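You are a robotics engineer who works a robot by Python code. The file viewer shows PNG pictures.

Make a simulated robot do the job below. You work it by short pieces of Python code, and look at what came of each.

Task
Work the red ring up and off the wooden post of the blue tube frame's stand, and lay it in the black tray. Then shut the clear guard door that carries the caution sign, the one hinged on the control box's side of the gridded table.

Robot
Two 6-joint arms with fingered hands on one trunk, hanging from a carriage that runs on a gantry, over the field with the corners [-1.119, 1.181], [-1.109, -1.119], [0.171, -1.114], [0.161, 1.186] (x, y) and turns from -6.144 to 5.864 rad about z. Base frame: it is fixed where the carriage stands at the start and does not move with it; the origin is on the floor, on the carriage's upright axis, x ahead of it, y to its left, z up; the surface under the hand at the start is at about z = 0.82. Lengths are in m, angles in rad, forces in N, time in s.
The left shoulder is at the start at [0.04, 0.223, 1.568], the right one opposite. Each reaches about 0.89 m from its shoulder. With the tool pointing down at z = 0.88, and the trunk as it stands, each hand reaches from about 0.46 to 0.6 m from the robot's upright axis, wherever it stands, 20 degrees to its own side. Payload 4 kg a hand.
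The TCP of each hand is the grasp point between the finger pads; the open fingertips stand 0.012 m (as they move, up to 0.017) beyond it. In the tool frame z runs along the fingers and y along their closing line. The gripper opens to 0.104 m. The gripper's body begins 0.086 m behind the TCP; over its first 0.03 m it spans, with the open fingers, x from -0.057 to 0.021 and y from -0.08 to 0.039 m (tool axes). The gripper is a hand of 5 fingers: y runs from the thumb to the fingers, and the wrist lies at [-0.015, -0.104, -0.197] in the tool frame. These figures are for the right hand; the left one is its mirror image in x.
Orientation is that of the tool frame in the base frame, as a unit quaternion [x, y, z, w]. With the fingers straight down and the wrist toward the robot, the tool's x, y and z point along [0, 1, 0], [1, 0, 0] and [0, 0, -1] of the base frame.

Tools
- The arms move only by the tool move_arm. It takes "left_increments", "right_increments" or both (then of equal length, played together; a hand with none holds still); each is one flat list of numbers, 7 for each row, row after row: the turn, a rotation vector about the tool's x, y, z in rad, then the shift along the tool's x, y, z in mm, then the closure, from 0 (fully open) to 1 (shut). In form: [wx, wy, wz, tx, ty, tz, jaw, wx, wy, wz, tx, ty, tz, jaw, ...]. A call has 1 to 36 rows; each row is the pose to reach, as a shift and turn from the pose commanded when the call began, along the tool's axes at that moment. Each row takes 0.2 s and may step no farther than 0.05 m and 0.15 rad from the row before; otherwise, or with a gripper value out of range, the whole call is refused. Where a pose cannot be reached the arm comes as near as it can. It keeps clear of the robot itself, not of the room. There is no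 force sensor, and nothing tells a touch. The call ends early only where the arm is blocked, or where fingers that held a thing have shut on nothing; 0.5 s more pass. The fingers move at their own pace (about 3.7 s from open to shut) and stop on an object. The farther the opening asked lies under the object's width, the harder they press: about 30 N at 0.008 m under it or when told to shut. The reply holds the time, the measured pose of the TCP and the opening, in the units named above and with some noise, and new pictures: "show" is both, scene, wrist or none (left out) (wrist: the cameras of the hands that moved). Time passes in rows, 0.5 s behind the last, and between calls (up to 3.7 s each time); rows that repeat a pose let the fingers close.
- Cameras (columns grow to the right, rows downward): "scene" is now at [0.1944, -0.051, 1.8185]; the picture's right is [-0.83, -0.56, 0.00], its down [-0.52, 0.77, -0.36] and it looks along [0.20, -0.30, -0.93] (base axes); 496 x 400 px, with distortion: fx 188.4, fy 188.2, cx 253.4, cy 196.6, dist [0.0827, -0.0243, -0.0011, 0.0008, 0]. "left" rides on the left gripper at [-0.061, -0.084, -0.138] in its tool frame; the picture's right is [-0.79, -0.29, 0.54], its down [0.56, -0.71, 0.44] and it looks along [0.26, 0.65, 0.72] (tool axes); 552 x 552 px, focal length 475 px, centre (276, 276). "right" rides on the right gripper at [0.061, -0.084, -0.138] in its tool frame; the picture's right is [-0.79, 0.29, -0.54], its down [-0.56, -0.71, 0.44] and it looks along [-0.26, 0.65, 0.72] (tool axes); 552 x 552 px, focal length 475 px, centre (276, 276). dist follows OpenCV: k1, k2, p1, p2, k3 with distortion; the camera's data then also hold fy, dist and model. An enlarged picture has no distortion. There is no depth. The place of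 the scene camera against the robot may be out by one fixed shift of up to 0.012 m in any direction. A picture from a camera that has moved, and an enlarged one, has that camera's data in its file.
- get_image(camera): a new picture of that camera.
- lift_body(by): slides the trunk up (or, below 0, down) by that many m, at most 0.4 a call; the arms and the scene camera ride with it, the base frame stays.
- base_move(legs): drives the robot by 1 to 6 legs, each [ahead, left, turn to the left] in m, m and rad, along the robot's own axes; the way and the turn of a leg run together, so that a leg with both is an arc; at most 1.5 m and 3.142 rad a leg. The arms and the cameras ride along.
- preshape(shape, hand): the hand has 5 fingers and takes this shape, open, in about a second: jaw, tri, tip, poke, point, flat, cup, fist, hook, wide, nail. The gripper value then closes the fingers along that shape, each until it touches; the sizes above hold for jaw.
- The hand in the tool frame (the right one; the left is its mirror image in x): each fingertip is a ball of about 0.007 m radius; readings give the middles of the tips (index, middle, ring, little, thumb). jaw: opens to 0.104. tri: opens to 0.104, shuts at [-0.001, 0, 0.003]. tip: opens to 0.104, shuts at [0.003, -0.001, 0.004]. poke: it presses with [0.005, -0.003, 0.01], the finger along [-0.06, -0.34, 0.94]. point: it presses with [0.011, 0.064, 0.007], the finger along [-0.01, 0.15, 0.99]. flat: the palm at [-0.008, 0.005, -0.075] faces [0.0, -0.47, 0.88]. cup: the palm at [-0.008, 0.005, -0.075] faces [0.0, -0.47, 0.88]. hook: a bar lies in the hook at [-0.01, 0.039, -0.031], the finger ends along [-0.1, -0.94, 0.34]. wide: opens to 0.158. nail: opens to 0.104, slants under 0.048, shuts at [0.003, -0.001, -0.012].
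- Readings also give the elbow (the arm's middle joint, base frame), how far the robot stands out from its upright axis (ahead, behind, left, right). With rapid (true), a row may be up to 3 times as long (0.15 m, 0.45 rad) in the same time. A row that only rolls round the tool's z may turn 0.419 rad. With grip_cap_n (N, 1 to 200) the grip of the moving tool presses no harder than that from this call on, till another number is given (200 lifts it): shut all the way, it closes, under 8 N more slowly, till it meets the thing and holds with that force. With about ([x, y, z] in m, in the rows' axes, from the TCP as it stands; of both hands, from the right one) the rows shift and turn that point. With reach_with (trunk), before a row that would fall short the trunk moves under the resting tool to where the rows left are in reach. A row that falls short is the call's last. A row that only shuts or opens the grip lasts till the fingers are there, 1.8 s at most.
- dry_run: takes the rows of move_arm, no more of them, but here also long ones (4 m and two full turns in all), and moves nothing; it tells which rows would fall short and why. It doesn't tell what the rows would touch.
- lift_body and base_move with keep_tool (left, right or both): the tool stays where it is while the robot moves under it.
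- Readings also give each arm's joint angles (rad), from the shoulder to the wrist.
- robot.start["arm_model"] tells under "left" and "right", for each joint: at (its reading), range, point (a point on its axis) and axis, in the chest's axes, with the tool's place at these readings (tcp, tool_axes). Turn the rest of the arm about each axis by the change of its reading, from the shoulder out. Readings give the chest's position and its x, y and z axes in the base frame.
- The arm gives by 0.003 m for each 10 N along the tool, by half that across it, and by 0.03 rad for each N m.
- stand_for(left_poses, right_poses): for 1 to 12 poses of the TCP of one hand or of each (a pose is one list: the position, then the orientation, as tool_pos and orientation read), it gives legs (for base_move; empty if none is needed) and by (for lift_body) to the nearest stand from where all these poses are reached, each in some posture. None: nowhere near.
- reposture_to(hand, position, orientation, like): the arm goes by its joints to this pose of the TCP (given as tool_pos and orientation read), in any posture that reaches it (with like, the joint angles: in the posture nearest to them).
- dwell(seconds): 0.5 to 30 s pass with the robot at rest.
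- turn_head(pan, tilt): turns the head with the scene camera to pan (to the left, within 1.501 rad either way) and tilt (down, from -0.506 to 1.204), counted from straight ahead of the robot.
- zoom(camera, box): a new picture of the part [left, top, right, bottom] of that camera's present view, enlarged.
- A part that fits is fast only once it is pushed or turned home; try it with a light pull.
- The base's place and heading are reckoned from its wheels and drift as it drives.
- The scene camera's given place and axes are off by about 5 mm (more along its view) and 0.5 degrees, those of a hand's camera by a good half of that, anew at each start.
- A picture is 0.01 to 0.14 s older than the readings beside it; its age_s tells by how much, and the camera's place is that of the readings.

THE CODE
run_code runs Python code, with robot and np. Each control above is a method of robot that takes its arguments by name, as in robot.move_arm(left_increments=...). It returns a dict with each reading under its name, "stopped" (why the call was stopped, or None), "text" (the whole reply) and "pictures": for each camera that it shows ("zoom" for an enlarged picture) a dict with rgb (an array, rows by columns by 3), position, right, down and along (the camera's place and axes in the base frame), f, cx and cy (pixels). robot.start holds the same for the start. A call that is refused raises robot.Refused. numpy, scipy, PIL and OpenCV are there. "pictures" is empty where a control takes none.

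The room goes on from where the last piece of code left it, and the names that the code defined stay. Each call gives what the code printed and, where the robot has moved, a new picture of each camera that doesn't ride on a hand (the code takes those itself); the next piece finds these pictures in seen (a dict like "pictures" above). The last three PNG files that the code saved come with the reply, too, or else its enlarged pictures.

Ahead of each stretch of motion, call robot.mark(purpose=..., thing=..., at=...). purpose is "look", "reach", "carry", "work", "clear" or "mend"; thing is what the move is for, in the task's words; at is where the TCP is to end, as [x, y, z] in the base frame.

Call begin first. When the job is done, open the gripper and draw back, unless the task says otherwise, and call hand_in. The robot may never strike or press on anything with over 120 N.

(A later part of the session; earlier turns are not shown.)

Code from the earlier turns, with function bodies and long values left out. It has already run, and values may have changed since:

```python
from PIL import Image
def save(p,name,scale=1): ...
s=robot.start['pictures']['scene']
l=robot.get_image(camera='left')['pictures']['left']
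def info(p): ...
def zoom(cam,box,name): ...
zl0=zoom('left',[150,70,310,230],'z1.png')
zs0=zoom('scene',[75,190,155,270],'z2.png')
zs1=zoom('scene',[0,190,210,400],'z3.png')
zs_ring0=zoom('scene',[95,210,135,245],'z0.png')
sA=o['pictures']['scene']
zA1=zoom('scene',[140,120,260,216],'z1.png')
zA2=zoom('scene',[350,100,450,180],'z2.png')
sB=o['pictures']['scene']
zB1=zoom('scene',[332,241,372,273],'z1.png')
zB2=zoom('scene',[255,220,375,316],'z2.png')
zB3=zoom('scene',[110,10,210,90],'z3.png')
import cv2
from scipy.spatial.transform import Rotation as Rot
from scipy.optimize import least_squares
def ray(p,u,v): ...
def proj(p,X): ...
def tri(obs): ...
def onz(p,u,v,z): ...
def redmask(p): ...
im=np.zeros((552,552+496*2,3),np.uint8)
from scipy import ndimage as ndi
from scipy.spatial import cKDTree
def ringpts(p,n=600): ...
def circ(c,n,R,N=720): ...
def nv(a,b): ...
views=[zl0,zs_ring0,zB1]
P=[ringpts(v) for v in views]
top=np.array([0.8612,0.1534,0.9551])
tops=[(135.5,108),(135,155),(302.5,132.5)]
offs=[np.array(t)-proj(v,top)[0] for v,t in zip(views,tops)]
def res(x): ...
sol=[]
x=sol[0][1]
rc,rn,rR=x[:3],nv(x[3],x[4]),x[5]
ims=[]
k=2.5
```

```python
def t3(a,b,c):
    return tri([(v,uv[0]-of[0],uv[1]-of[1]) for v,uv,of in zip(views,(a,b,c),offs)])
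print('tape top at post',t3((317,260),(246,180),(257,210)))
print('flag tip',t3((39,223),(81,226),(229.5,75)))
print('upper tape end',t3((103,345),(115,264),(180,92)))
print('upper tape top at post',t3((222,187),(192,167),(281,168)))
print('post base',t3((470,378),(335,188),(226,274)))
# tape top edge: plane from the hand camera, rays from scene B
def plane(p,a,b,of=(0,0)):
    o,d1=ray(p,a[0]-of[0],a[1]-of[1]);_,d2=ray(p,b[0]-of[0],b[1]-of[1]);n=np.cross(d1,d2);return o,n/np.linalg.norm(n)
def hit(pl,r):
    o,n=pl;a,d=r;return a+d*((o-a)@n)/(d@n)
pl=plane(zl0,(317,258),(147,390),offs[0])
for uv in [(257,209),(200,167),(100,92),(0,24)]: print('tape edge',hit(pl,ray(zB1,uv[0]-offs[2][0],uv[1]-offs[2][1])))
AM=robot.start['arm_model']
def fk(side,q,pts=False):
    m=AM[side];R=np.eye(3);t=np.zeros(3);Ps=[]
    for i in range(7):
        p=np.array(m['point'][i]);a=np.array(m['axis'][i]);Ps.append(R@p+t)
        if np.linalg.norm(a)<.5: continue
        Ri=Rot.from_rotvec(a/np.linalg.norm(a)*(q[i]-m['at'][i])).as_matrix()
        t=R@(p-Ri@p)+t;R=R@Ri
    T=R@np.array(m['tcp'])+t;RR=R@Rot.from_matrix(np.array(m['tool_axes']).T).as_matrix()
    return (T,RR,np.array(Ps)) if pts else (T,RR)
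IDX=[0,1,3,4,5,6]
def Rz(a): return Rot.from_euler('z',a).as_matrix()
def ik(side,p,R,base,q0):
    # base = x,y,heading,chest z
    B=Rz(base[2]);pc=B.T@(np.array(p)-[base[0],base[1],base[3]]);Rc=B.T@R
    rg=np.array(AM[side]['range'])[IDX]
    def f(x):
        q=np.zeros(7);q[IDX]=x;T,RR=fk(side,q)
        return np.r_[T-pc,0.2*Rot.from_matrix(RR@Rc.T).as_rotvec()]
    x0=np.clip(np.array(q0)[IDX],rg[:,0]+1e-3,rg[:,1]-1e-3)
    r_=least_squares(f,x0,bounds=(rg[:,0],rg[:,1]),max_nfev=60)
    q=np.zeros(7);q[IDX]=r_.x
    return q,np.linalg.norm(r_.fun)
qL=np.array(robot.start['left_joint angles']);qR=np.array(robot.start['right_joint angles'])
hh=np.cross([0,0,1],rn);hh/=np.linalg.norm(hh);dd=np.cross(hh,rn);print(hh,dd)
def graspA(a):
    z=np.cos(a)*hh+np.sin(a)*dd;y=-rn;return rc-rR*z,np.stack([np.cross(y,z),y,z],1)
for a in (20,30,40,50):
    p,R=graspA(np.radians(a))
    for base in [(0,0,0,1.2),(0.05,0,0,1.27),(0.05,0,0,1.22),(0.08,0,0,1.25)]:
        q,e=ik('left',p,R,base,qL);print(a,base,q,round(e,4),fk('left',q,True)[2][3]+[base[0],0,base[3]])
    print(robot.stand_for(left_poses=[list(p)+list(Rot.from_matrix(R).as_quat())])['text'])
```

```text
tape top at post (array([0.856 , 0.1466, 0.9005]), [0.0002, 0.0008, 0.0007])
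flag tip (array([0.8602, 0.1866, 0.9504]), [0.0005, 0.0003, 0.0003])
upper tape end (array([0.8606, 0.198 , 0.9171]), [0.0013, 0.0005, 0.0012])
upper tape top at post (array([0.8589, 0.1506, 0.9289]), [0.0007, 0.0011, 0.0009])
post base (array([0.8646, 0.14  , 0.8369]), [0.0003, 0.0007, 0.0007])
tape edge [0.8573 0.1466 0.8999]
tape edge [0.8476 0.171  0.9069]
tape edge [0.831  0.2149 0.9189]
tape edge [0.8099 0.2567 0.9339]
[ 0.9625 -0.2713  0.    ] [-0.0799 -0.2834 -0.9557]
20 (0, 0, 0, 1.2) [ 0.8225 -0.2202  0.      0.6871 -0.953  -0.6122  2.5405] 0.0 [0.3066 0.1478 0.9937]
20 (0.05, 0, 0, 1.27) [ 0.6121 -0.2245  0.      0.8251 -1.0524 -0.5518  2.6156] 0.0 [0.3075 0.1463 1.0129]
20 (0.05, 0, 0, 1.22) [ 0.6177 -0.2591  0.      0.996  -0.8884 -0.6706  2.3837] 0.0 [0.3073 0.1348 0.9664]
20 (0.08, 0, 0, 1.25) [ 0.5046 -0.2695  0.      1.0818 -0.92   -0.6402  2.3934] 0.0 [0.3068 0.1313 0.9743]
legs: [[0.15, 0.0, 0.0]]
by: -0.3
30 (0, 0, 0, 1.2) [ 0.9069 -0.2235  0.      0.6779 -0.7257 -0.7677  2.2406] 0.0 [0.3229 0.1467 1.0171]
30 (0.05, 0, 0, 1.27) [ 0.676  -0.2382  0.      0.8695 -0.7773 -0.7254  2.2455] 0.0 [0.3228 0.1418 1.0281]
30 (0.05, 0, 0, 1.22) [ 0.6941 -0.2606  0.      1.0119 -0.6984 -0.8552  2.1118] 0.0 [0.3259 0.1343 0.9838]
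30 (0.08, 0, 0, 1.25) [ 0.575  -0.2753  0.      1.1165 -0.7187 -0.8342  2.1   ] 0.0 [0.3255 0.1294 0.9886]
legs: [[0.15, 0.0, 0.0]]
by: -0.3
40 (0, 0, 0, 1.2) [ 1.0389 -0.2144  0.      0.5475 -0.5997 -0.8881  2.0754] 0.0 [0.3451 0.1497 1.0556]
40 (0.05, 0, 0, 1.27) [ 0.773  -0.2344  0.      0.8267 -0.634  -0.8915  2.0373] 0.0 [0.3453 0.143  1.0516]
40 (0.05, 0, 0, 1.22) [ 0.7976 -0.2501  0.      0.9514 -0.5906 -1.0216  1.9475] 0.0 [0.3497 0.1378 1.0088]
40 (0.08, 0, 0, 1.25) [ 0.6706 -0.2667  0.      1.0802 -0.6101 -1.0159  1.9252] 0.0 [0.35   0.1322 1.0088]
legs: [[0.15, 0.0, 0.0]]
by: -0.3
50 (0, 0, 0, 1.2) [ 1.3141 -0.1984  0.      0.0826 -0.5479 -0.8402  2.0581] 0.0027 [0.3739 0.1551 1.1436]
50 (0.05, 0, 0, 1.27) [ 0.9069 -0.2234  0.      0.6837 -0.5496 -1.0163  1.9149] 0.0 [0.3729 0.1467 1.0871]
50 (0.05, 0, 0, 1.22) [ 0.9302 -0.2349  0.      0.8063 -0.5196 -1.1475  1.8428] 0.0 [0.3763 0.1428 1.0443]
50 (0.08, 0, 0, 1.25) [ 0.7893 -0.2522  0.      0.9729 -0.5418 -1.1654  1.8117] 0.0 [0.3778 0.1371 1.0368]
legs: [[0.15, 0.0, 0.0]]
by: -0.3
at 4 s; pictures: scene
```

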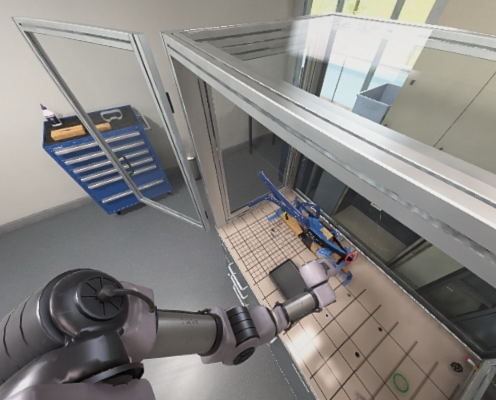

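```python
def t2(b,c): return tri([(v,uv[0]-of[0],uv[1]-of[1]) for v,uv,of in zip(views[1:],(b,c),offs[1:])])
print('blob spike',t2((328,316),(86,246)))
print('strip spike',t2((305,263),(146,233)))
print('blob corner',tri([(zs0,218,336),(zB2,251,136)]), tri([(zs0,236,258),(zB2,332,136)]))
def grasp(a,phi,c=None,n=None):
    c=rc if c is None else c; n=rn if n is None else n
    h=np.cross([0,0,1],n);h/=np.linalg.norm(h);d=np.cross(h,n)
    z0=np.cos(a)*h+np.sin(a)*d
    y=np.cos(phi)*(-n)-np.sin(phi)*z0;z=np.cos(phi)*z0+np.sin(phi)*(-n)
    return c-rR*z0,np.stack([np.cross(y,z),y,z],1)
pg,Rg=grasp(np.radians(35),np.radians(22));print(pg,Rg.T)
for base in [(0.06,0,0,1.22),(0.08,0,0,1.22),(0.09,0,0,1.22)]:
    print(base)
    Rd=np.array([[0,1,0],[1,0,0],[0,0,-1.]]).T
    Rt=np.array([[-1,0,0],[0,1,0],[0,0,-1.]]).T@Rot.from_euler('x',np.radians(40)).as_matrix()
    q=qL
    for nm,p,R in [('start',[0.606+base[0],0.142,0.98],Rd),('pre',pg-0.05*Rg[:,2],Rg),('g',pg,Rg),('up',pg+[0,0,0.11],Rg),('tray',[0.54,0.26,0.86],Rt)]:
        q,e=ik('left',p,R,base,q);Pp=fk('left',q,True)[2]+[base[0],0,base[3]];print(nm,q,round(e,4),Pp[3],Pp[5])
print(Rt.T)
zz=zoom('left',[130,200,330,400],'z1.png')
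```

```text
blob spike (array([0.8158, 0.1798, 0.849 ]), [0.0002, 0.0002])
strip spike (array([0.8437, 0.1698, 0.8467]), [0.0003, 0.0003])
blob corner (array([0.7002, 0.2476, 0.9668]), [0.0203, 0.0203]) (array([0.8452, 0.224 , 0.8339]), [0.0015, 0.0015])
[0.8288 0.1643 0.9196] [[-0.6175 -0.0765 -0.7829]
 [-0.0378  0.997  -0.0676]
 [ 0.7857 -0.0122 -0.6185]]
(0.06, 0, 0, 1.22)
start [ 0.6608 -0.3851  0.      1.6749 -0.3876 -1.6822 -0.0393] 0.0 [0.3196 0.0937 0.9868] [0.5616 0.157  1.1773]
pre [ 0.6998 -0.3905  0.      1.0151 -1.1564 -1.1904  2.2608] 0.0 [0.328  0.092  0.9961] [0.6293 0.062  1.0679]
g [ 0.8363 -0.3318  0.      0.678  -1.1665 -1.1042  2.4701] 0.0 [0.3617 0.1109 1.0244] [0.6686 0.0614 1.037 ]
up [ 0.9263 -0.3701  0.      0.8748 -1.0772 -1.2716  2.2201] 0.0 [0.3746 0.0985 1.0515] [0.6686 0.0614 1.147 ]
tray [ 0.2653  0.1377  0.      1.9267  0.2566 -2.0071  1.6757] 0.0426 [0.2185 0.2702 0.899 ] [0.4946 0.3213 1.0487]
(0.08, 0, 0, 1.22)
start [ 0.6608 -0.3851  0.      1.6749 -0.3876 -1.6822 -0.0393] 0.0 [0.3396 0.0937 0.9868] [0.5816 0.157  1.1773]
pre [ 0.6411 -0.4014  0.      1.1164 -1.1507 -1.1931  2.2035] 0.0068 [0.3336 0.0885 0.9843] [0.6329 0.0685 1.0671]
g [ 0.7499 -0.3539  0.      0.8302 -1.1703 -1.1285  2.396 ] 0.0 [0.3621 0.1037 1.0045] [0.6686 0.0614 1.037 ]
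up [ 0.8562 -0.3949  0.      1.0031 -1.0952 -1.2953  2.1586] 0.0 [0.3797 0.0906 1.0347] [0.6686 0.0614 1.147 ]
tray [ 0.1876  0.2182  0.      2.0282  0.3958 -2.0071  1.7562] 0.0449 [0.2124 0.2974 0.8956] [0.49   0.3348 1.0481]
(0.09, 0, 0, 1.22)
start [ 0.6608 -0.3851  0.      1.6749 -0.3876 -1.6822 -0.0393] 0.0 [0.3496 0.0937 0.9868] [0.5916 0.157  1.1773]
pre [ 0.6156 -0.4014  0.      1.1626 -1.1383 -1.1916  2.1729] 0.0126 [0.3376 0.0885 0.9789] [0.6358 0.0743 1.0665]
g [ 0.7109 -0.3653  0.      0.8966 -1.1745 -1.1373  2.3643] 0.0 [0.3626 0.1    0.9962] [0.6686 0.0614 1.037 ]
up [ 0.8285 -0.4014  0.      1.0571 -1.0943 -1.3036  2.1273] 0.003 [0.3838 0.0885 1.0282] [0.6704 0.0642 1.1473]
tray [ 0.1514  0.264   0.      2.0753  0.4693 -2.0071  1.8029] 0.0453 [0.21   0.3127 0.8962] [0.4889 0.341  1.0492]
[[-1.      0.      0.    ]
 [ 0.      0.766  -0.6428]
 [ 0.     -0.6428 -0.766 ]]
z1.png (552, 552, 3) {'position': [0.5219, 0.0813, 1.1175], 'right': [-0.2878, -0.7895, -0.5421], 'down': [-0.7061, 0.5574, -0.4366], 'along': [0.6469, 0.2571, -0.7179], 'f': 1310.5, 'cx': 403.0, 'cy': 209.8, 'age_s': 0.054}
at 4 s; pictures: z1.png
```

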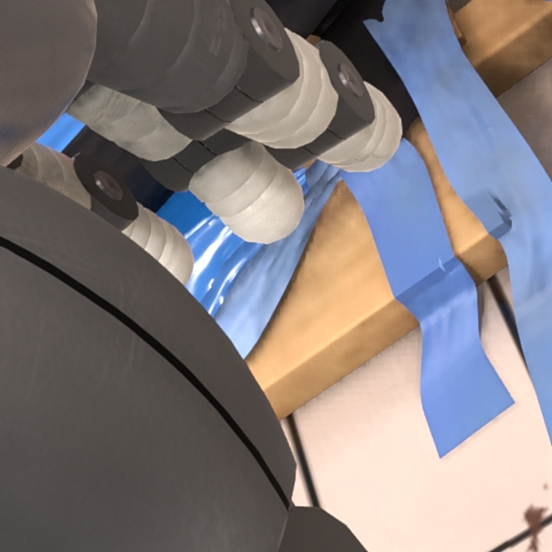

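```python
pg,Rg=grasp(np.radians(35),np.radians(18))
q=qL
for h in np.linspace(1.56,1.22,6):
    q,e=ik('left',[0.606,0.142,0.98],Rd,(0,0,0,h),q);print(round(h,2),q,round(e,4))
robot.mark(purpose='reach',thing='red ring',at=[float(v) for v in pg])
o=robot.turn_head(pan=0.0,tilt=0.85)
o=robot.lift_body(by=-0.345,keep_tool='left');print(o['text'])
sC=robot.get_image(camera='scene')['pictures']['scene'];save(sC,'sC.png',2.5);print(info(sC))
r=robot.get_image(camera='right')['pictures']['right']; save(r,'r.png')
```

```text
1.56 [ 0.4041 -0.2328  0.      0.9373 -0.3469 -0.7194  0.2088] 0.0
1.49 [ 0.3707 -0.2703  0.      1.2156 -0.3202 -0.9554  0.114 ] 0.0
1.42 [ 0.3893 -0.3077  0.      1.4074 -0.3254 -1.1589  0.0538] 0.0
1.36 [ 0.4475 -0.3421  0.      1.5423 -0.3443 -1.3455  0.0099] 0.0
1.29 [ 0.5396 -0.3694  0.      1.6301 -0.3678 -1.5198 -0.0214] 0.0
1.22 [ 0.6608 -0.3851  0.      1.6749 -0.3876 -1.6822 -0.0393] 0.0
t: 6.5
left_tool_pos: [0.6061, 0.1417, 0.9807]
left_orientation: [0.707, 0.708, 0.001, 0.0]
left_width: 0.1038
left_shape: jaw
left_fingertips: [[-0.0117, 0.0583, 0.0037], [0.0102, 0.0579, 0.0045], [0.0317, 0.0596, -0.0001], [0.0557, 0.0554, -0.0182], [0.0006, -0.059, 0.0012]]
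left_joint angles: [0.407, -0.23, 0.0, 0.922, -0.347, -0.707, 0.213]
left_elbow: [0.2, 0.1475, 1.2697]
left hand out of reach, approached as far as the arm can: row 1
right_tool_pos: [0.4519, -0.2924, 1.302]
right_orientation: [0.707, 0.707, 0.0, 0.0]
right_width: 0.1039
right_shape: jaw
right_fingertips: [[0.0114, 0.0581, 0.0026], [-0.0099, 0.0583, 0.004], [-0.0315, 0.0587, 0.0001], [-0.0549, 0.055, -0.0176], [-0.0001, -0.0586, 0.0017]]
right_joint angles: [0.272, 0.145, 0.0, 2.349, 0.147, -1.969, 0.11]
right_elbow: [0.1625, -0.2704, 1.2482]
trunk travel left (down, up): [-0.738, 0.062]
robot x, y, heading: [0.0016, -0.003, 0.0]
stands out: [0.682, 0.094, 0.29, 0.354]
chest position: [-0.0005, 0.0006, 1.5648]
chest axes: [[1.0, 0.0, 0.0001], [0.0, 1.0, 0.0], [-0.0001, 0.0, 1.0]]
head pan, tilt: [0.002, 0.85]
{'position': [0.2484, 0.0001, 1.8417], 'right': [0.001, -1.0, 0.0], 'down': [-0.7514, -0.0008, -0.6598], 'along': [0.6598, 0.0006, -0.7514], 'f': 188.4, 'cx': 253.4, 'cy': 196.6, 'fy': 188.2, 'dist': [0.0827, -0.0243, -0.0011, 0.0008, 0.0], 'model': 'radial', 'age_s': 0.026}
at 6 s; pictures: scene, sC.png, r.png
```

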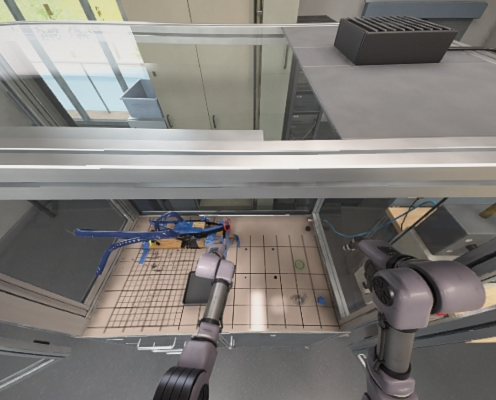

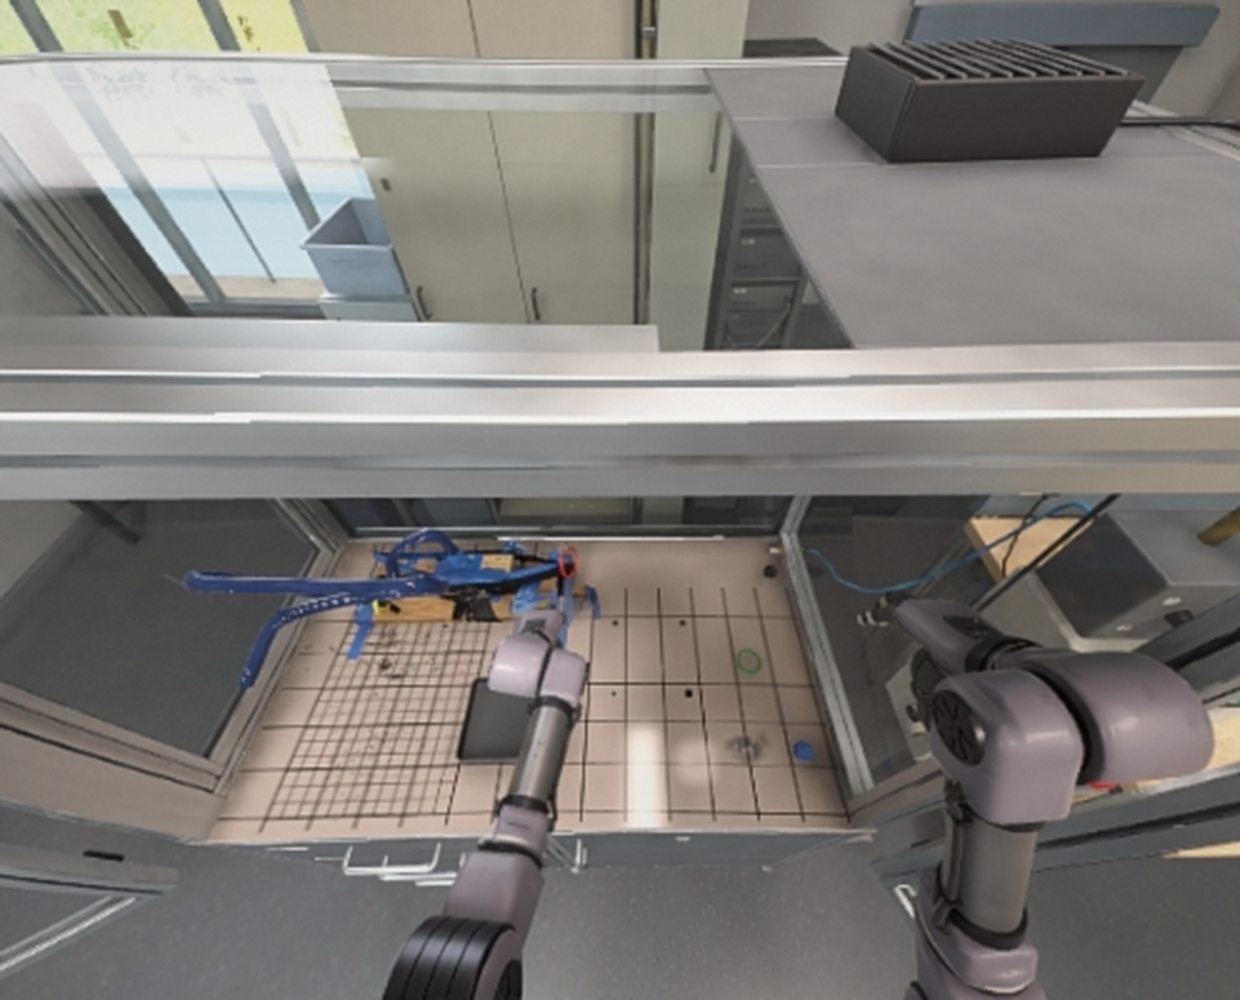

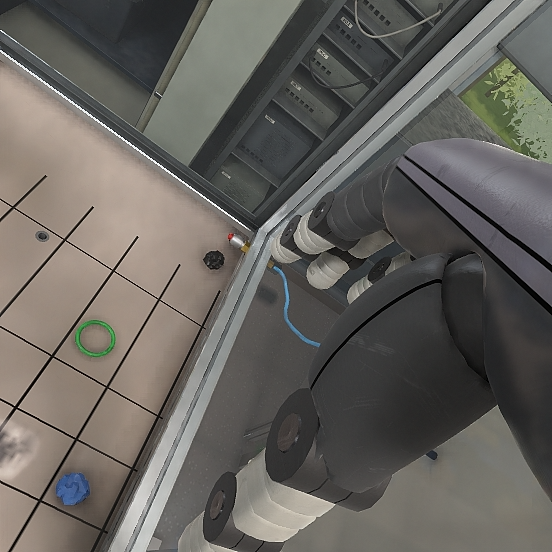

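```python
st=o
def pose(side,o=None):
    o=st if o is None else o
    return np.array(o[side+'_tool_pos']),Rot.from_quat(o[side+'_orientation']).as_matrix()
def rows(p0,R0,poses):
    out=[]
    for p,R,j in poses:
        out+=list(Rot.from_matrix(R0.T@R).as_rotvec())+list(1000*R0.T@(np.array(p)-p0))+[j]
    return [float(v) for v in out]
p0,R0=pose('left')
def dry(side,poses):
    p0,R0=pose(side)
    try: d=robot.dry_run(**{side+'_increments':rows(p0,R0,poses)}); print(d['text']); return d
    except robot.Refused as e: print('refused',e)
d=dry('left',[(p0+[0,0,z],R0,0) for z in (0.01,0.03,0.06,0.1,0.2,0.34)])
print(d.keys())
d=dry('left',[(p0+[0,z*0.25,z],R0,0) for z in (0.01,0.03,0.06,0.1,0.2,0.34)])
d=dry('left',[(pg+[-0.055,0,0.345],Rg,0)])
```

```text
left hand would fall short: row 1, 2, 3, 4, 5, 6 (row 1: the arm would meet the robot's body; short by 0.009 m and 0.0 rad; the last pose is in reach with the trunk moved by -0.1 m; with reach_with the robot looks for a place from which the rows are in reach)
left fingertips at the last pose, as now bent (base frame): [[0.664, 0.132, 1.318], [0.665, 0.153, 1.317], [0.665, 0.174, 1.321], [0.661, 0.198, 1.339], [0.547, 0.143, 1.319]]
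dict_keys(['stopped', 'text', 'left hand would fall short', 'left fingertips at the last pose, as now bent (base frame)', 'pictures'])
left hand would fall short: row 1, 2, 3, 4, 5, 6 (row 1: the arm would meet the robot's body; short by 0.008 m and 0.0 rad; another posture of the arm reaches the last pose; with reach_with the robot looks for a place from which the rows are in reach)
left fingertips at the last pose, as now bent (base frame): [[0.664, 0.217, 1.318], [0.665, 0.238, 1.317], [0.665, 0.259, 1.321], [0.661, 0.283, 1.339], [0.547, 0.228, 1.319]]
left hand would fall short: row 1 (row 1: the arm would meet the robot's body; short by 0.326 m and 1.763 rad; another posture of the arm reaches the last pose; with reach_with the robot looks for a place from which the rows are in reach)
left fingertips at the last pose, as now bent (base frame): [[0.784, 0.224, 1.265], [0.772, 0.223, 1.248], [0.756, 0.222, 1.234], [0.727, 0.218, 1.227], [0.775, 0.107, 1.27]]
at 6 s; pictures: scene
```

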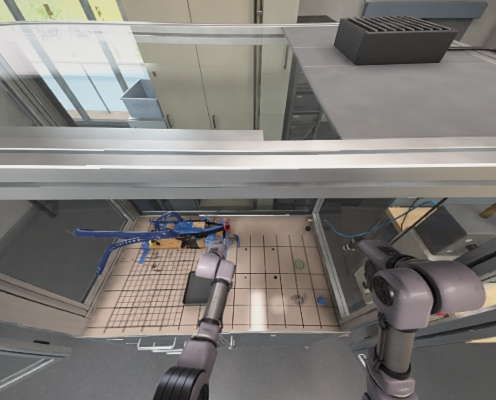

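```python
import re
def chest(o=None):
    o=st if o is None else o
    return np.array(o['chest position']),np.array(o['chest axes']).T
def dryq(side,qs,quiet=True):
    c,C=chest();p0,R0=pose(side);ps=[]
    for q in qs:
        T,R=fk(side,q);ps.append((c+C@T,C@R,0))
    try: d=robot.dry_run(**{side+'_increments':rows(p0,R0,ps)})
    except robot.Refused as e: return 'refused '+str(e)
    return d.get(side+' hand would fall short')
qc=np.array(st['left_joint angles'])
for q1 in (0.4,0.6,0.8,1.0,1.2):
    a=qc.copy();a[1]=0
    b=a.copy();b[0]=q1;b[3]=0.8
    qs=[(qc+a)/2,a,(a+b)/2,b];q2s=np.arange(-0.1,-0.401,-0.02)
    for q2 in q2s:
        c_=b.copy();c_[1]=q2;qs.append(c_)
    t=dryq('left',qs)
    m=re.match(r'row (\d+)',str(t))
    print(q1,q2s[int(m.group(1))-5] if m else None,str(t)[:160])
```

```text
0.4 -0.24000000000000002 row 12, 13, 14, 15, 16, 17, 18, 19, 20 (row 12: the arm would meet the robot's body; short by 0.013 m and 0.017 rad; no clear posture reaches the last pose from
0.6 -0.32000000000000006 row 16, 17, 18, 19, 20 (row 16: the arm would meet the robot's body; short by 0.012 m and 0.017 rad; the last pose is in reach with the trunk moved by -0.65 m; 
0.8 -0.38 row 19, 20 (row 19: the arm would meet the robot's body; short by 0.009 m and 0.017 rad; the last pose is in reach with the trunk moved by 0.05 m; with reach_wi
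1.0 None None
1.2 None None
at 6 s; pictures: scene
```

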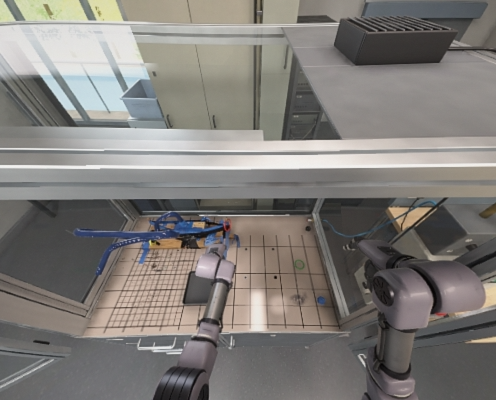

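```python
def bodymargin(q): return q[1]-np.interp(q[0],[0,0.4,0.6,0.8,1.0],[-0.12,-0.228,-0.30,-0.36,-0.40])
def interp(pa,Ra,pb,Rb,t):
    return np.array(pa)*(1-t)+np.array(pb)*t, Ra@Rot.from_rotvec(t*Rot.from_matrix(Ra.T@Rb).as_rotvec()).as_matrix()
def trayR(az,roll):
    y=np.array([np.cos(az),np.sin(az),0]);z=np.array([0,0,-1.])
    return np.stack([np.cross(y,z),y,z],1)@Rot.from_euler('x',roll).as_matrix()
by=-0.05
print('right',ik('right',st['right_tool_pos'],Rd,(0,by,0,1.565),qR), ik('right',st['right_tool_pos'],Rd,(0.05,by,0,1.565),qR))
q=qL
for h in np.linspace(1.56,1.22,5):
    q,e=ik('left',[0.606,0.142,0.98],Rd,(0,by,0,h),q);print(round(h,2),q,round(e,4),round(bodymargin(q),3))
base=(0.055,by,0,1.22)
W=[([0.661,0.142,0.98],Rd),(pg-0.05*Rg[:,2],Rg),(pg,Rg),(pg+[0,0,0.11],Rg),([0.55,0.25,0.90],trayR(np.radians(60),np.radians(22))),([0.55,0.25,0.845],trayR(np.radians(60),np.radians(22)))]
for a,b in zip(W[:-1],W[1:]):
    for t in (0.33,0.66,1):
        p,R=interp(*a,*b,t);q,e=ik('left',p,R,base,q);print(p,q,round(e,4),round(bodymargin(q),3),fk('left',q,True)[2][3]+[base[0],by,1.22])
pr,Rr=pose('right');dry('right',[(pr+[0,y,0],Rr,0) for y in (0.025,0.05)]);
```

```text
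right (array([ 0.3182, -0.1755,  0.    ,  2.3095, -0.1804, -1.9714, -0.1279]), np.float64(1.5649847360582198e-09)) (array([ 0.221 , -0.2437,  0.    ,  2.4689, -0.2523, -2.0071, -0.2139]), np.float64(0.003489268076808816))
1.56 [ 0.393  -0.1458  0.      0.9944 -0.2079 -0.7498  0.1165] 0.0 0.08
1.48 [ 0.3651 -0.175   0.      1.318  -0.1951 -1.0415  0.0505] 0.0 0.044
1.39 [ 0.411  -0.2041  0.      1.5279 -0.2064 -1.2939  0.0091] 0.0 0.028
1.3 [ 0.5132 -0.2285  0.      1.66   -0.2268 -1.525  -0.0202] 0.0 0.04
1.22 [ 0.6618 -0.2425  0.      1.7237 -0.2459 -1.7351 -0.037 ] 0.0 0.076
[0.7034 0.1507 0.9702] [ 0.5891 -0.2457  0.      1.6743 -0.3777 -1.4388  0.5325] 0.0 0.05 [0.3056 0.0892 0.9593]
[0.7458 0.1594 0.9603] [ 0.5722 -0.2775  0.      1.4912 -0.6522 -1.1973  1.2364] 0.0 0.013 [0.2996 0.0787 0.9582]
[0.7895 0.1684 0.9502] [ 0.6748 -0.2854  0.      1.1377 -0.9571 -1.1487  2.1125] 0.0 0.037 [0.3249 0.0761 0.9811]
[0.8025 0.167  0.9401] [ 0.7073 -0.2718  0.      1.0448 -0.9652 -1.1147  2.1694] 0.0 0.06 [0.3333 0.0806 0.9877]
[0.8155 0.1657 0.93  ] [ 0.7445 -0.2587  0.      0.9428 -0.9772 -1.0783  2.2313] 0.0 0.085 [0.3426 0.0849 0.9959]
[0.8288 0.1643 0.9196] [ 0.7895 -0.2454  0.      0.8247 -0.9949 -1.0373  2.3028] 0.0 0.111 [0.3532 0.0893 1.0064]
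[0.8288 0.1643 0.9559] [ 0.8137 -0.2577  0.      0.9024 -0.9584 -1.1044  2.2154] 0.0 0.105 [0.3576 0.0852 1.0135]
[0.8288 0.1643 0.9922] [ 0.8489 -0.2677  0.      0.9599 -0.9302 -1.1689  2.1423] 0.0 0.102 [0.364  0.0819 1.0235]
[0.8288 0.1643 1.0296] [ 0.8952 -0.2756  0.      1.0008 -0.9068 -1.2325  2.079 ] 0.0 0.103 [0.3723 0.0793 1.0366]
[0.7368 0.1926 0.9868] [ 0.7179 -0.2213  0.      1.4378 -0.626  -1.5422  1.5186] 0.0 0.114 [0.3386 0.0974 0.9871]
[0.6448 0.2209 0.9441] [ 0.6061 -0.1118  0.      1.6718 -0.4192 -1.8672  1.1615] 0.0 0.19 [0.3146 0.1345 0.9562]
[0.55 0.25 0.9 ] [ 0.4345 -0.0316  0.      1.8164 -0.3474 -2.0071  0.8605] 0.0247 0.209 [0.2672 0.1621 0.9208]
[0.55   0.25   0.8819] [ 0.4221 -0.0121  0.      1.7922 -0.3    -2.0071  0.8882] 0.0158 0.224 [0.2636 0.1688 0.9186]
[0.55   0.25   0.8637] [ 0.4126  0.0037  0.      1.7648 -0.26   -2.0071  0.9124] 0.0065 0.236 [0.2607 0.1742 0.9169]
[0.55  0.25  0.845] [ 0.3983  0.0123  0.      1.7361 -0.235  -1.9899  0.9317] 0.0 0.24 [0.2563 0.1772 0.9146]
every row is in reach
right fingertips at the last pose, as now bent (base frame): [[0.509, -0.231, 1.3], [0.51, -0.252, 1.299], [0.51, -0.273, 1.303], [0.506, -0.297, 1.321], [0.392, -0.242, 1.301]]
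at 6 s; pictures: scene
```

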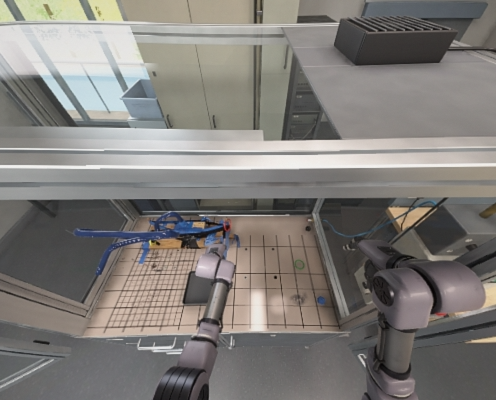

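```python
zC1=zoom('scene',[207,209,247,241],'z1.png')
def brief(o):
    global st
    st=o
    print('\n'.join(x for x in o['text'].split('\n') if not x.startswith(('chest axes','left_shape','right_shape'))));print('stopped:',o['stopped'])
robot.mark(purpose='reach',thing='red ring',at=[float(v) for v in pg])
o=robot.base_move(legs=[[0,-0.052,0]],keep_tool='both');brief(o)
if o['stopped'] is None and o['robot x, y, heading'][1]<-0.045:
    o=robot.lift_body(by=1.22-o['chest position'][2],keep_tool='left');brief(o)
sD=robot.get_image(camera='scene')['pictures']['scene'];save(sD,'sD.png',2.5);print(info(sD))
```

```text
z1.png (394, 496, 3) {'position': [0.2484, 0.0001, 1.8417], 'right': [0.001, -1.0, 0.0], 'down': [-0.7514, -0.0008, -0.6598], 'along': [0.6598, 0.0006, -0.7514], 'f': 2326.9, 'cx': 572.4, 'cy': -152.5, 'age_s': 0.026}
t: 8.3
left_tool_pos: [0.606, 0.1414, 0.9805]
left_orientation: [0.707, 0.708, 0.001, 0.0]
left_width: 0.1038
left_fingertips: [[-0.0117, 0.0583, 0.0037], [0.0102, 0.0579, 0.0045], [0.0317, 0.0596, -0.0001], [0.0557, 0.0554, -0.0182], [0.0006, -0.059, 0.0012]]
left_joint angles: [0.396, -0.14, 0.0, 0.979, -0.201, -0.737, 0.115]
left_elbow: [0.1984, 0.1218, 1.2627]
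right_tool_pos: [0.4509, -0.2928, 1.3024]
right_orientation: [0.707, 0.707, 0.0, 0.0]
right_width: 0.1039
right_fingertips: [[0.0114, 0.0581, 0.0026], [-0.0099, 0.0583, 0.004], [-0.0315, 0.0587, 0.0001], [-0.0549, 0.055, -0.0176], [-0.0001, -0.0586, 0.0017]]
right_joint angles: [0.321, -0.192, 0.0, 2.311, -0.199, -1.972, -0.141]
right_elbow: [0.1755, -0.2097, 1.2538]
trunk travel left (down, up): [-0.738, 0.062]
robot x, y, heading: [-0.0, -0.0515, -0.001]
stands out: [0.682, 0.094, 0.286, 0.302]
chest position: [0.0003, -0.0523, 1.5638]
head pan, tilt: [0.002, 0.85]
stopped: None
t: 13.9
left_tool_pos: [0.6059, 0.1426, 0.9833]
left_orientation: [0.707, 0.708, 0.001, 0.0]
left_width: 0.1038
left_fingertips: [[-0.0117, 0.0583, 0.0037], [0.0102, 0.0579, 0.0045], [0.0317, 0.0596, -0.0001], [0.0557, 0.0554, -0.0182], [0.0006, -0.059, 0.0012]]
left_joint angles: [0.661, -0.236, 0.0, 1.728, -0.239, -1.738, -0.037]
left_elbow: [0.2735, 0.0895, 0.9759]
right_tool_pos: [0.4504, -0.2934, 0.9597]
right_orientation: [0.707, 0.707, 0.0, 0.0]
right_width: 0.1039
right_fingertips: [[0.0114, 0.0581, 0.0026], [-0.0099, 0.0583, 0.004], [-0.0315, 0.0587, 0.0001], [-0.0549, 0.055, -0.0176], [-0.0001, -0.0586, 0.0017]]
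right_joint angles: [0.321, -0.192, 0.0, 2.313, -0.197, -1.974, -0.14]
right_elbow: [0.1758, -0.2119, 0.909]
trunk travel left (down, up): [-0.394, 0.406]
robot x, y, heading: [-0.0, -0.0516, -0.001]
stands out: [0.682, 0.094, 0.29, 0.302]
chest position: [-0.0003, -0.0526, 1.2208]
head pan, tilt: [0.002, 0.85]
stopped: None
{'position': [0.2484, -0.0526, 1.4983], 'right': [0.001, -1.0, 0.0], 'down': [-0.7515, -0.0007, -0.6597], 'along': [0.6597, 0.0007, -0.7515], 'f': 188.4, 'cx': 253.4, 'cy': 196.6, 'fy': 188.2, 'dist': [0.0827, -0.0243, -0.0011, 0.0008, 0.0], 'model': 'radial', 'age_s': 0.043}
at 14 s; pictures: scene, z1.png, sD.png
```

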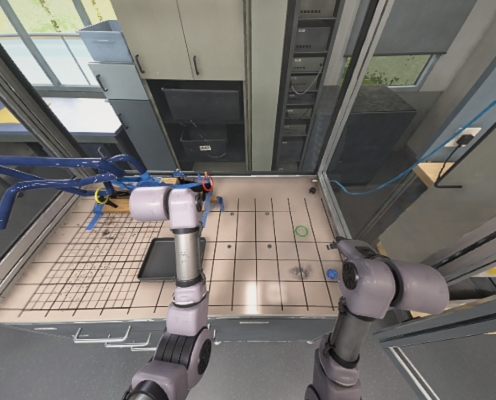

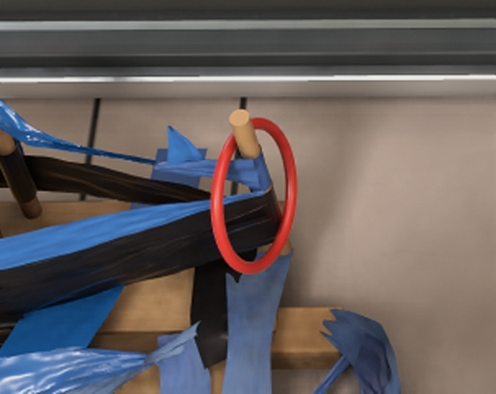

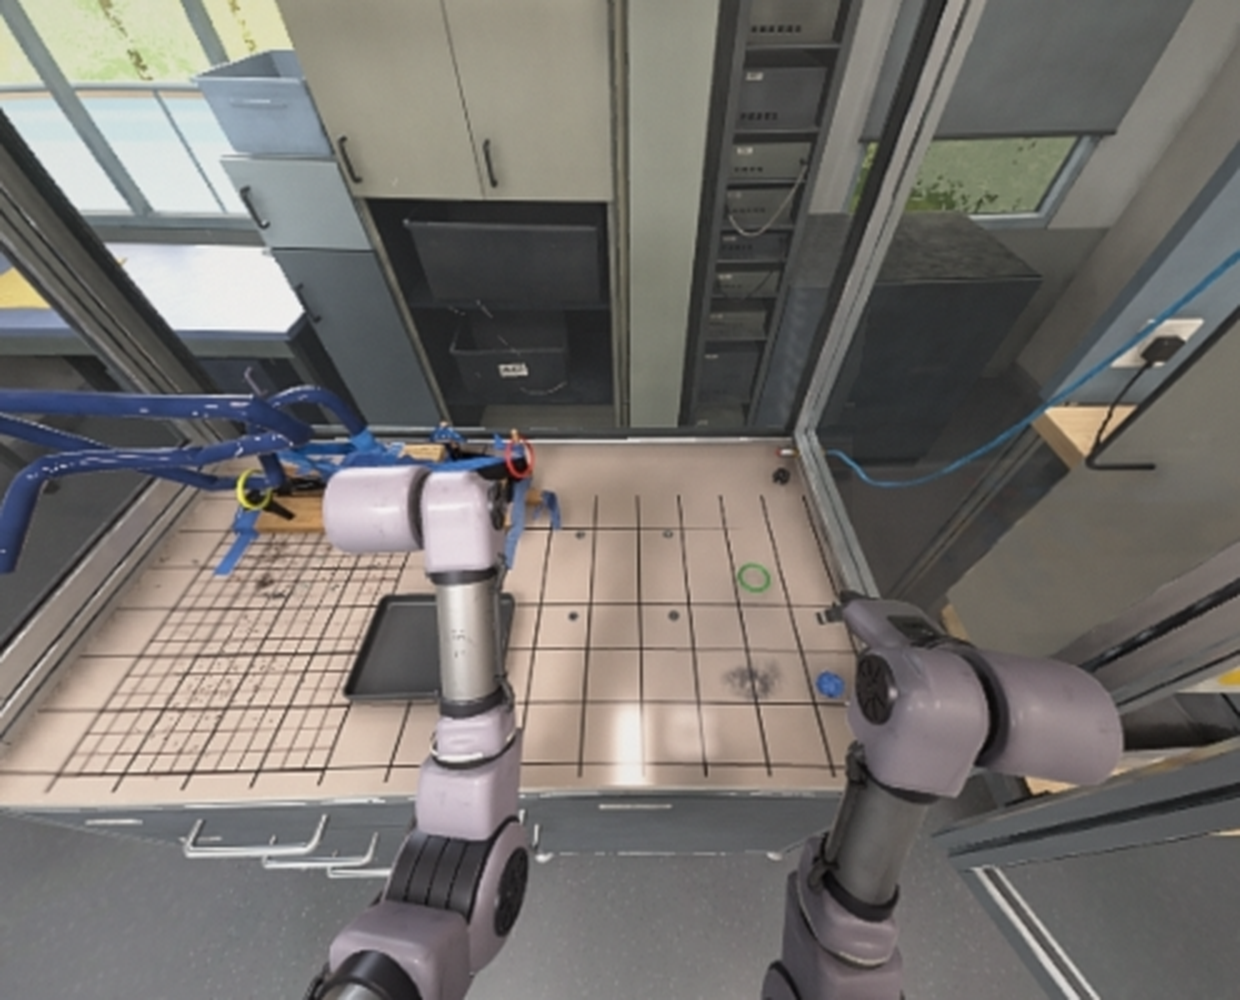

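```python
zD1=zoom('scene',[188,166,228,198],'z1.png')
zD2=zoom('scene',[330,280,480,400],'z2.png')
o=robot.base_move(legs=[[0.055,0.002,0]]);brief(o)
o=robot.preshape(shape='tri',hand='left');brief(o)
l1=robot.get_image(camera='left')['pictures']['left'];save(l1,'l.png')
c=proj(l1,rc)[0];zl1=zoom('left',[int(c[0]-90),int(c[1]-100),int(c[0]+90),int(c[1]+80)],'z3.png')
```

```text
z1.png (394, 496, 3) {'position': [0.2484, -0.0526, 1.4983], 'right': [0.001, -1.0, 0.0], 'down': [-0.7515, -0.0007, -0.6597], 'along': [0.6597, 0.0007, -0.7515], 'f': 2326.9, 'cx': 804.9, 'cy': 376.4, 'age_s': 0.043}
z2.png (394, 496, 3) {'position': [0.2484, -0.0526, 1.4983], 'right': [0.001, -1.0, 0.0], 'down': [-0.7515, -0.0007, -0.6597], 'along': [0.6597, 0.0007, -0.7515], 'f': 650.7, 'cx': -244.8, 'cy': -270.7, 'age_s': 0.043}
t: 15.3
left_tool_pos: [0.6584, 0.1446, 0.9801]
left_orientation: [0.707, 0.708, 0.001, 0.0]
left_width: 0.1038
left_fingertips: [[-0.0117, 0.0583, 0.0037], [0.0102, 0.0579, 0.0045], [0.0317, 0.0596, -0.0001], [0.0557, 0.0554, -0.0182], [0.0006, -0.059, 0.0012]]
left_joint angles: [0.661, -0.236, 0.0, 1.728, -0.237, -1.738, -0.037]
left_elbow: [0.3222, 0.0939, 0.978]
right_tool_pos: [0.5031, -0.289, 0.959]
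right_orientation: [0.707, 0.707, 0.0, 0.0]
right_width: 0.1039
right_fingertips: [[0.0114, 0.0581, 0.0026], [-0.0099, 0.0583, 0.004], [-0.0315, 0.0587, 0.0001], [-0.0549, 0.055, -0.0176], [-0.0001, -0.0586, 0.0017]]
right_joint angles: [0.319, -0.192, 0.0, 2.313, -0.197, -1.974, -0.14]
right_elbow: [0.2294, -0.2066, 0.91]
trunk travel left (down, up): [-0.394, 0.406]
robot x, y, heading: [0.0541, -0.0488, -0.002]
stands out: [0.681, 0.094, 0.29, 0.302]
chest position: [0.0533, -0.0513, 1.2218]
head pan, tilt: [0.002, 0.85]
stopped: None
t: 16.2
left_tool_pos: [0.6602, 0.145, 0.9811]
left_orientation: [0.706, 0.708, 0.001, 0.0]
left_width: 0.1039
left_fingertips: [[-0.0117, 0.0583, 0.0037], [0.0102, 0.0579, 0.0045], [0.0263, -0.0077, -0.0503], [0.0419, -0.0109, -0.0562], [0.0006, -0.059, 0.0012]]
left_joint angles: [0.66, -0.236, 0.0, 1.728, -0.239, -1.738, -0.037]
left_elbow: [0.3222, 0.0939, 0.978]
right_tool_pos: [0.5045, -0.2895, 0.9579]
right_orientation: [0.707, 0.707, 0.0, 0.0]
right_width: 0.1039
right_fingertips: [[0.0114, 0.0581, 0.0026], [-0.0099, 0.0583, 0.004], [-0.0315, 0.0587, 0.0001], [-0.0549, 0.055, -0.0176], [-0.0001, -0.0586, 0.0017]]
right_joint angles: [0.319, -0.192, 0.0, 2.313, -0.197, -1.972, -0.14]
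right_elbow: [0.2293, -0.2063, 0.909]
trunk travel left (down, up): [-0.394, 0.406]
robot x, y, heading: [0.0543, -0.0487, -0.002]
stands out: [0.681, 0.094, 0.29, 0.302]
chest position: [0.0538, -0.0506, 1.2216]
head pan, tilt: [0.002, 0.85]
stopped: None
z3.png (552, 552, 3) {'position': [0.5749, 0.0845, 1.1185], 'right': [-0.2889, -0.7893, -0.5418], 'down': [-0.7064, 0.5577, -0.4357], 'along': [0.6461, 0.2569, -0.7187], 'f': 1456.1, 'cx': 340.4, 'cy': 576.5, 'age_s': 0.023}
at 16 s; pictures: scene, z2.png, l.png, z3.png
```

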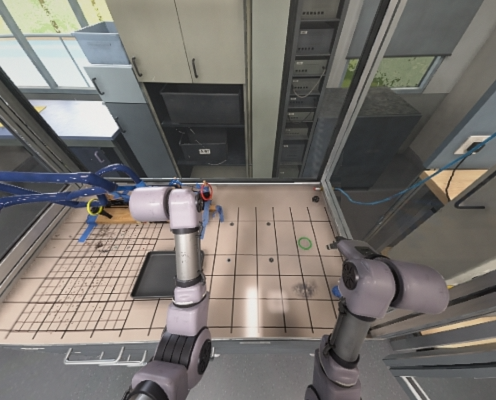

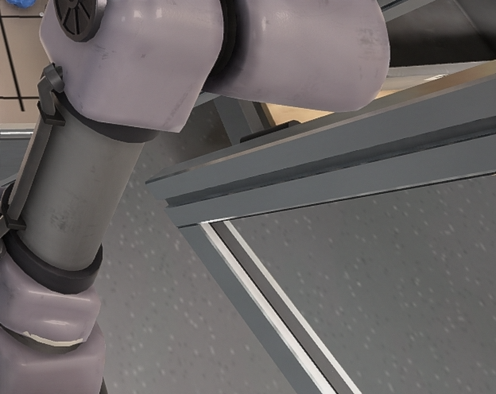

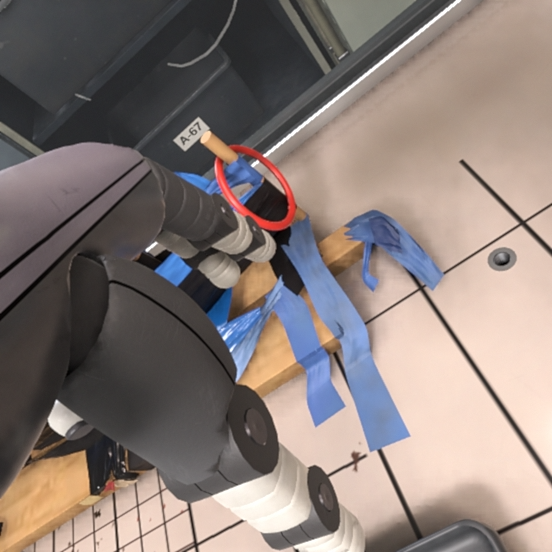

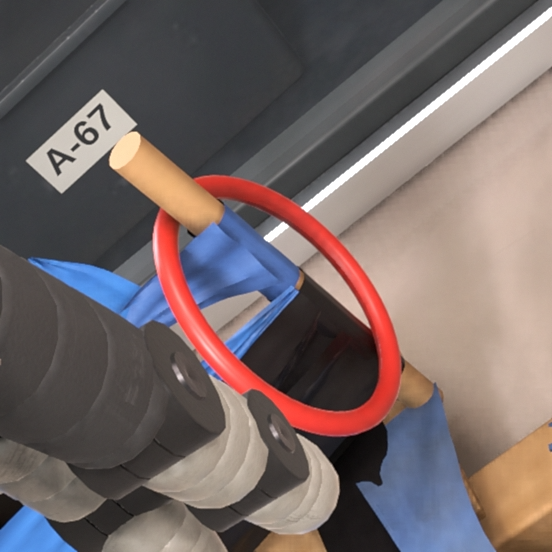

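```python
print('top',tri([(zl1,125,151),(zl0,135.5,108),(zs_ring0,135,155),(zB1,302.5,132.5),(zC1,239,118)]))
def ease(t): return 0.5*t+0.5*(3*t*t-2*t**3)
def go(side,poses,check=True,**kw):
    p0,R0=pose(side);r_=rows(p0,R0,poses)
    if check:
        d=robot.dry_run(**{side+'_increments':r_})
        if d.get(side+' hand would fall short'): print('NOT MOVED',d['text']);return None
    o=robot.move_arm(**{side+'_increments':r_},**kw)
    global st;st=o
    other='right' if side=='left' else 'left'
    print('\n'.join(x for x in o['text'].split('\n') if not x.startswith((other,'chest axes','trunk','head'))));print('stopped:',o['stopped'])
    return o
p0,R0=pose('left');ppre=pg-0.05*Rg[:,2]
N=17
o=go('left',[(*interp(p0,R0,ppre,Rg,ease((i+1)/N)),0.73) for i in range(N)],show='wrist')
print(ppre,Rot.from_matrix(Rg).as_quat())
l2=o['pictures']['left'];save(l2,'l.png')
def zat(cam,p,X,half,name):
    c=proj(p,X)[0];H,W=p['rgb'].shape[:2];hx=half;hy=half*H/W
    u=np.clip(c[0],hx,W-hx);v=np.clip(c[1],hy,H-hy)
    return zoom(cam,[int(u-hx),int(v-hy),int(u+hx),int(v+hy)],name)
zl2=zat('left',l2,pg,130,'z1.png')
sE=robot.get_image(camera='scene')['pictures']['scene'];zE=zat('scene',sE,ppre,40,'z2.png');save(zE,'z2.png',2)
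```

```text
top (array([0.8614, 0.1533, 0.9549]), [0.0013, 0.0025, 0.001, 0.0027, 0.0008])
t: 20.1
left_tool_pos: [0.7884, 0.1674, 0.9505]
left_orientation: [-0.015, 0.898, -0.056, 0.436]
left_width: 0.0291
left_shape: tri
left_fingertips: [[-0.0066, 0.0211, 0.0035], [0.0103, 0.0208, 0.0037], [0.0261, -0.007, -0.0553], [0.0427, -0.0102, -0.0619], [0.0004, -0.0213, 0.0025]]
left_joint angles: [0.674, -0.286, 0.0, 1.138, -0.949, -1.147, 2.107]
left_elbow: [0.3244, 0.0763, 0.9837]
left joints allow a turn about the tool's z of: [1.222, -1.222]
robot x, y, heading: [0.0543, -0.0487, -0.002]
stands out: [0.755, 0.094, 0.292, 0.302]
chest position: [0.0538, -0.0506, 1.2216]
stopped: None
[0.7895 0.1684 0.9502] [-0.0165  0.8977 -0.0535  0.437 ]
z1.png (552, 552, 3) {'position': [0.7171, 0.1005, 1.0926], 'right': [0.9084, -0.2748, 0.3154], 'down': [-0.0201, -0.782, -0.6231], 'along': [0.4178, 0.5595, -0.7157], 'f': 1008.1, 'cx': 133.8, 'cy': 4.2, 'age_s': 0.03}
z2.png (394, 496, 3) {'position': [0.3023, -0.0499, 1.4984], 'right': [0.0017, -1.0, 0.0], 'down': [-0.7515, -0.0013, -0.6597], 'along': [0.6597, 0.0012, -0.7515], 'f': 1162.0, 'cx': 590.3, 'cy': 206.6, 'age_s': 0.027}
at 20 s; pictures: scene, l.png, z1.png, z2.png
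```

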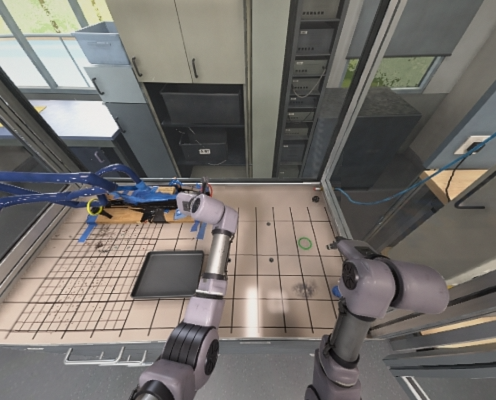

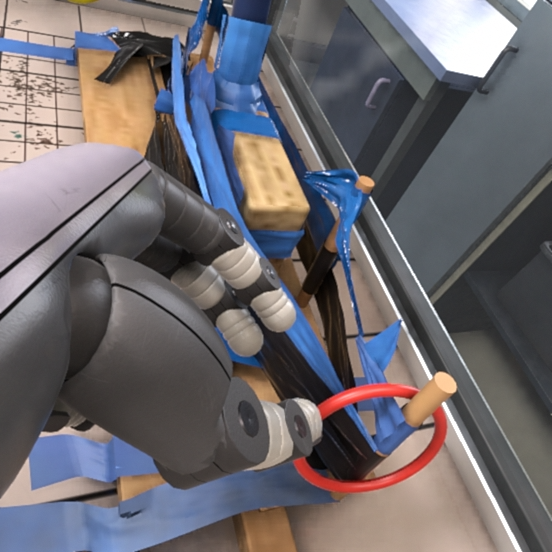

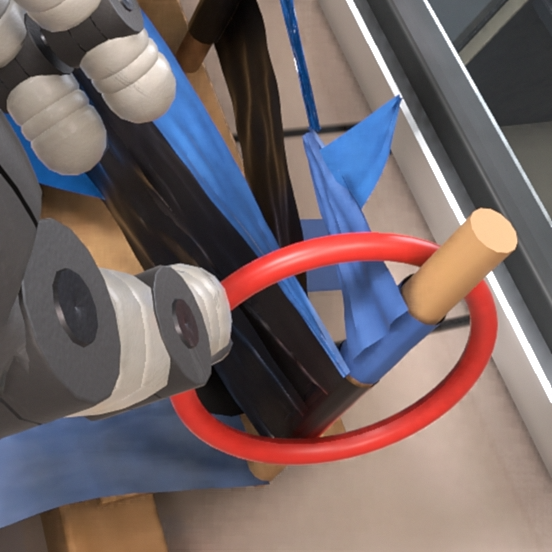

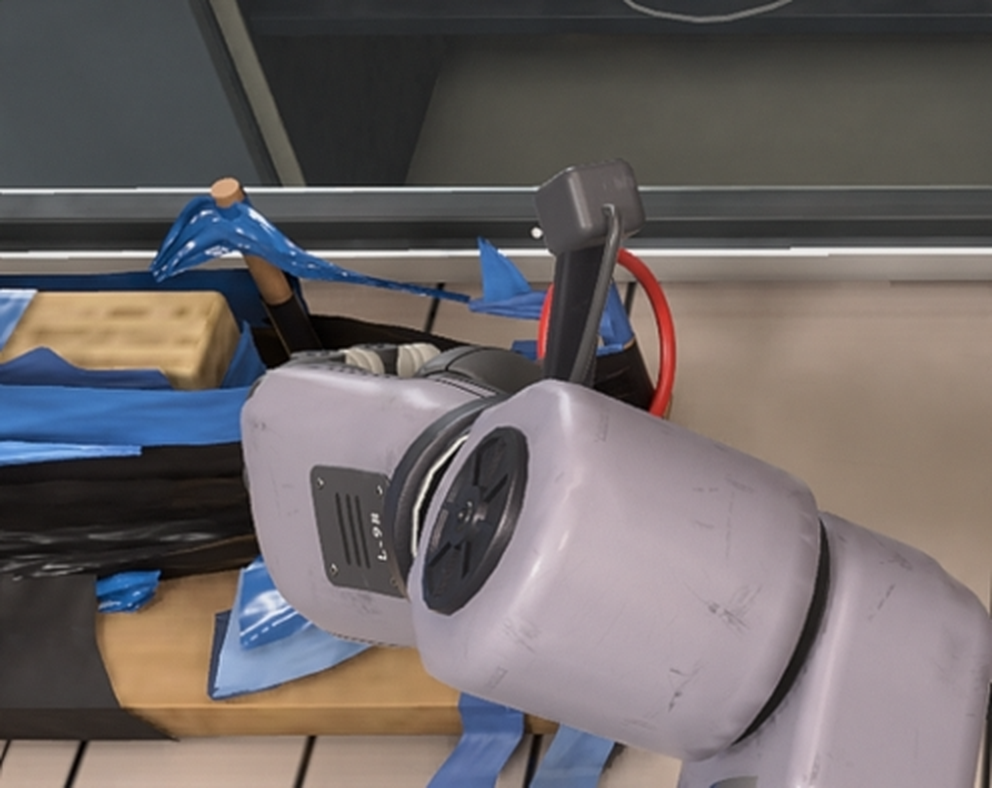

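```python
print('top',tri([(zl1,125,151),(zl0,135.5,108),(zl2,493,230)]))
print('top',tri([(zl2,493,230),(zs_ring0,135,155),(zB1,302.5,132.5),(zC1,239,118)]))
print('flag',tri([(zl1,29,259),(zl0,39,223),(zl2,400,96)]))
V=[zl0,zl1,zl2,zs_ring0,zB1,zC1];PP=[ringpts(v) for v in V];Wt=[1,1,2,.3,.3,.3]
def res2(x):
    C=circ(x[:3],nv(x[3],x[4]),x[5],1500)
    return np.concatenate([w*cKDTree(proj(v,C)).query(pp)[0]*np.linalg.norm(x[:3]-v['position'])/v['f']*1000 for v,pp,w in zip(V,PP,Wt)])
f=least_squares(res2,x,x_scale=[.01,.01,.01,.3,.3,.01],diff_step=1e-4);x2=f.x;print(x2[:3],nv(*x2[3:5]),x2[5],' old',rc,rn,rR)
a=zl2['rgb'].copy()
for q in proj(zl2,circ(rc,rn,rR,120)): cv2.circle(a,tuple(int(round(k)) for k in q),1,(0,255,0),-1)
for q in proj(zl2,circ(x2[:3],nv(*x2[3:5]),x2[5],120)): cv2.circle(a,tuple(int(round(k)) for k in q),1,(255,255,0),-1)
def drawtips(a,p,side):
    p0,R0=pose(side)
    for t in st[side+'_fingertips']:
        X=p0+R0@np.array(t);q=proj(p,X)[0];rr=0.007*p['f']/((X-p['position'])@p['along'])
        cv2.circle(a,tuple(int(round(k)) for k in q),int(round(rr)),(0,255,255),1)
drawtips(a,zl2,'left')
cv2.circle(a,tuple(int(round(k)) for k in proj(zl2,pg)[0]),4,(255,255,255),1)
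Image.fromarray(a).resize((1104,1104),Image.LANCZOS).save('m.png')
zEt=zoom('scene',[120,235,220,315],'z1.png')
```

```text
top (array([0.8439, 0.1483, 0.9645]), [0.0005, 0.0013, 0.0016])
top (array([0.87  , 0.1573, 0.9414]), [0.0029, 0.0023, 0.0008, 0.001])
flag (array([0.843 , 0.1795, 0.96  ]), [0.0005, 0.0009, 0.0009])
[0.8398 0.1477 0.9125] [-0.2467 -0.9203  0.3036] 0.03231738460995995  old [0.8544 0.1511 0.9007] [-0.2593 -0.9198  0.2944] 0.03441016768162258
z1.png (394, 496, 3) {'position': [0.3023, -0.0499, 1.4984], 'right': [0.0017, -1.0, 0.0], 'down': [-0.7515, -0.0013, -0.6597], 'along': [0.6597, 0.0012, -0.7515], 'f': 950.2, 'cx': 655.4, 'cy': -188.0, 'age_s': 0.027}
at 20 s; pictures: m.png, z1.png
```

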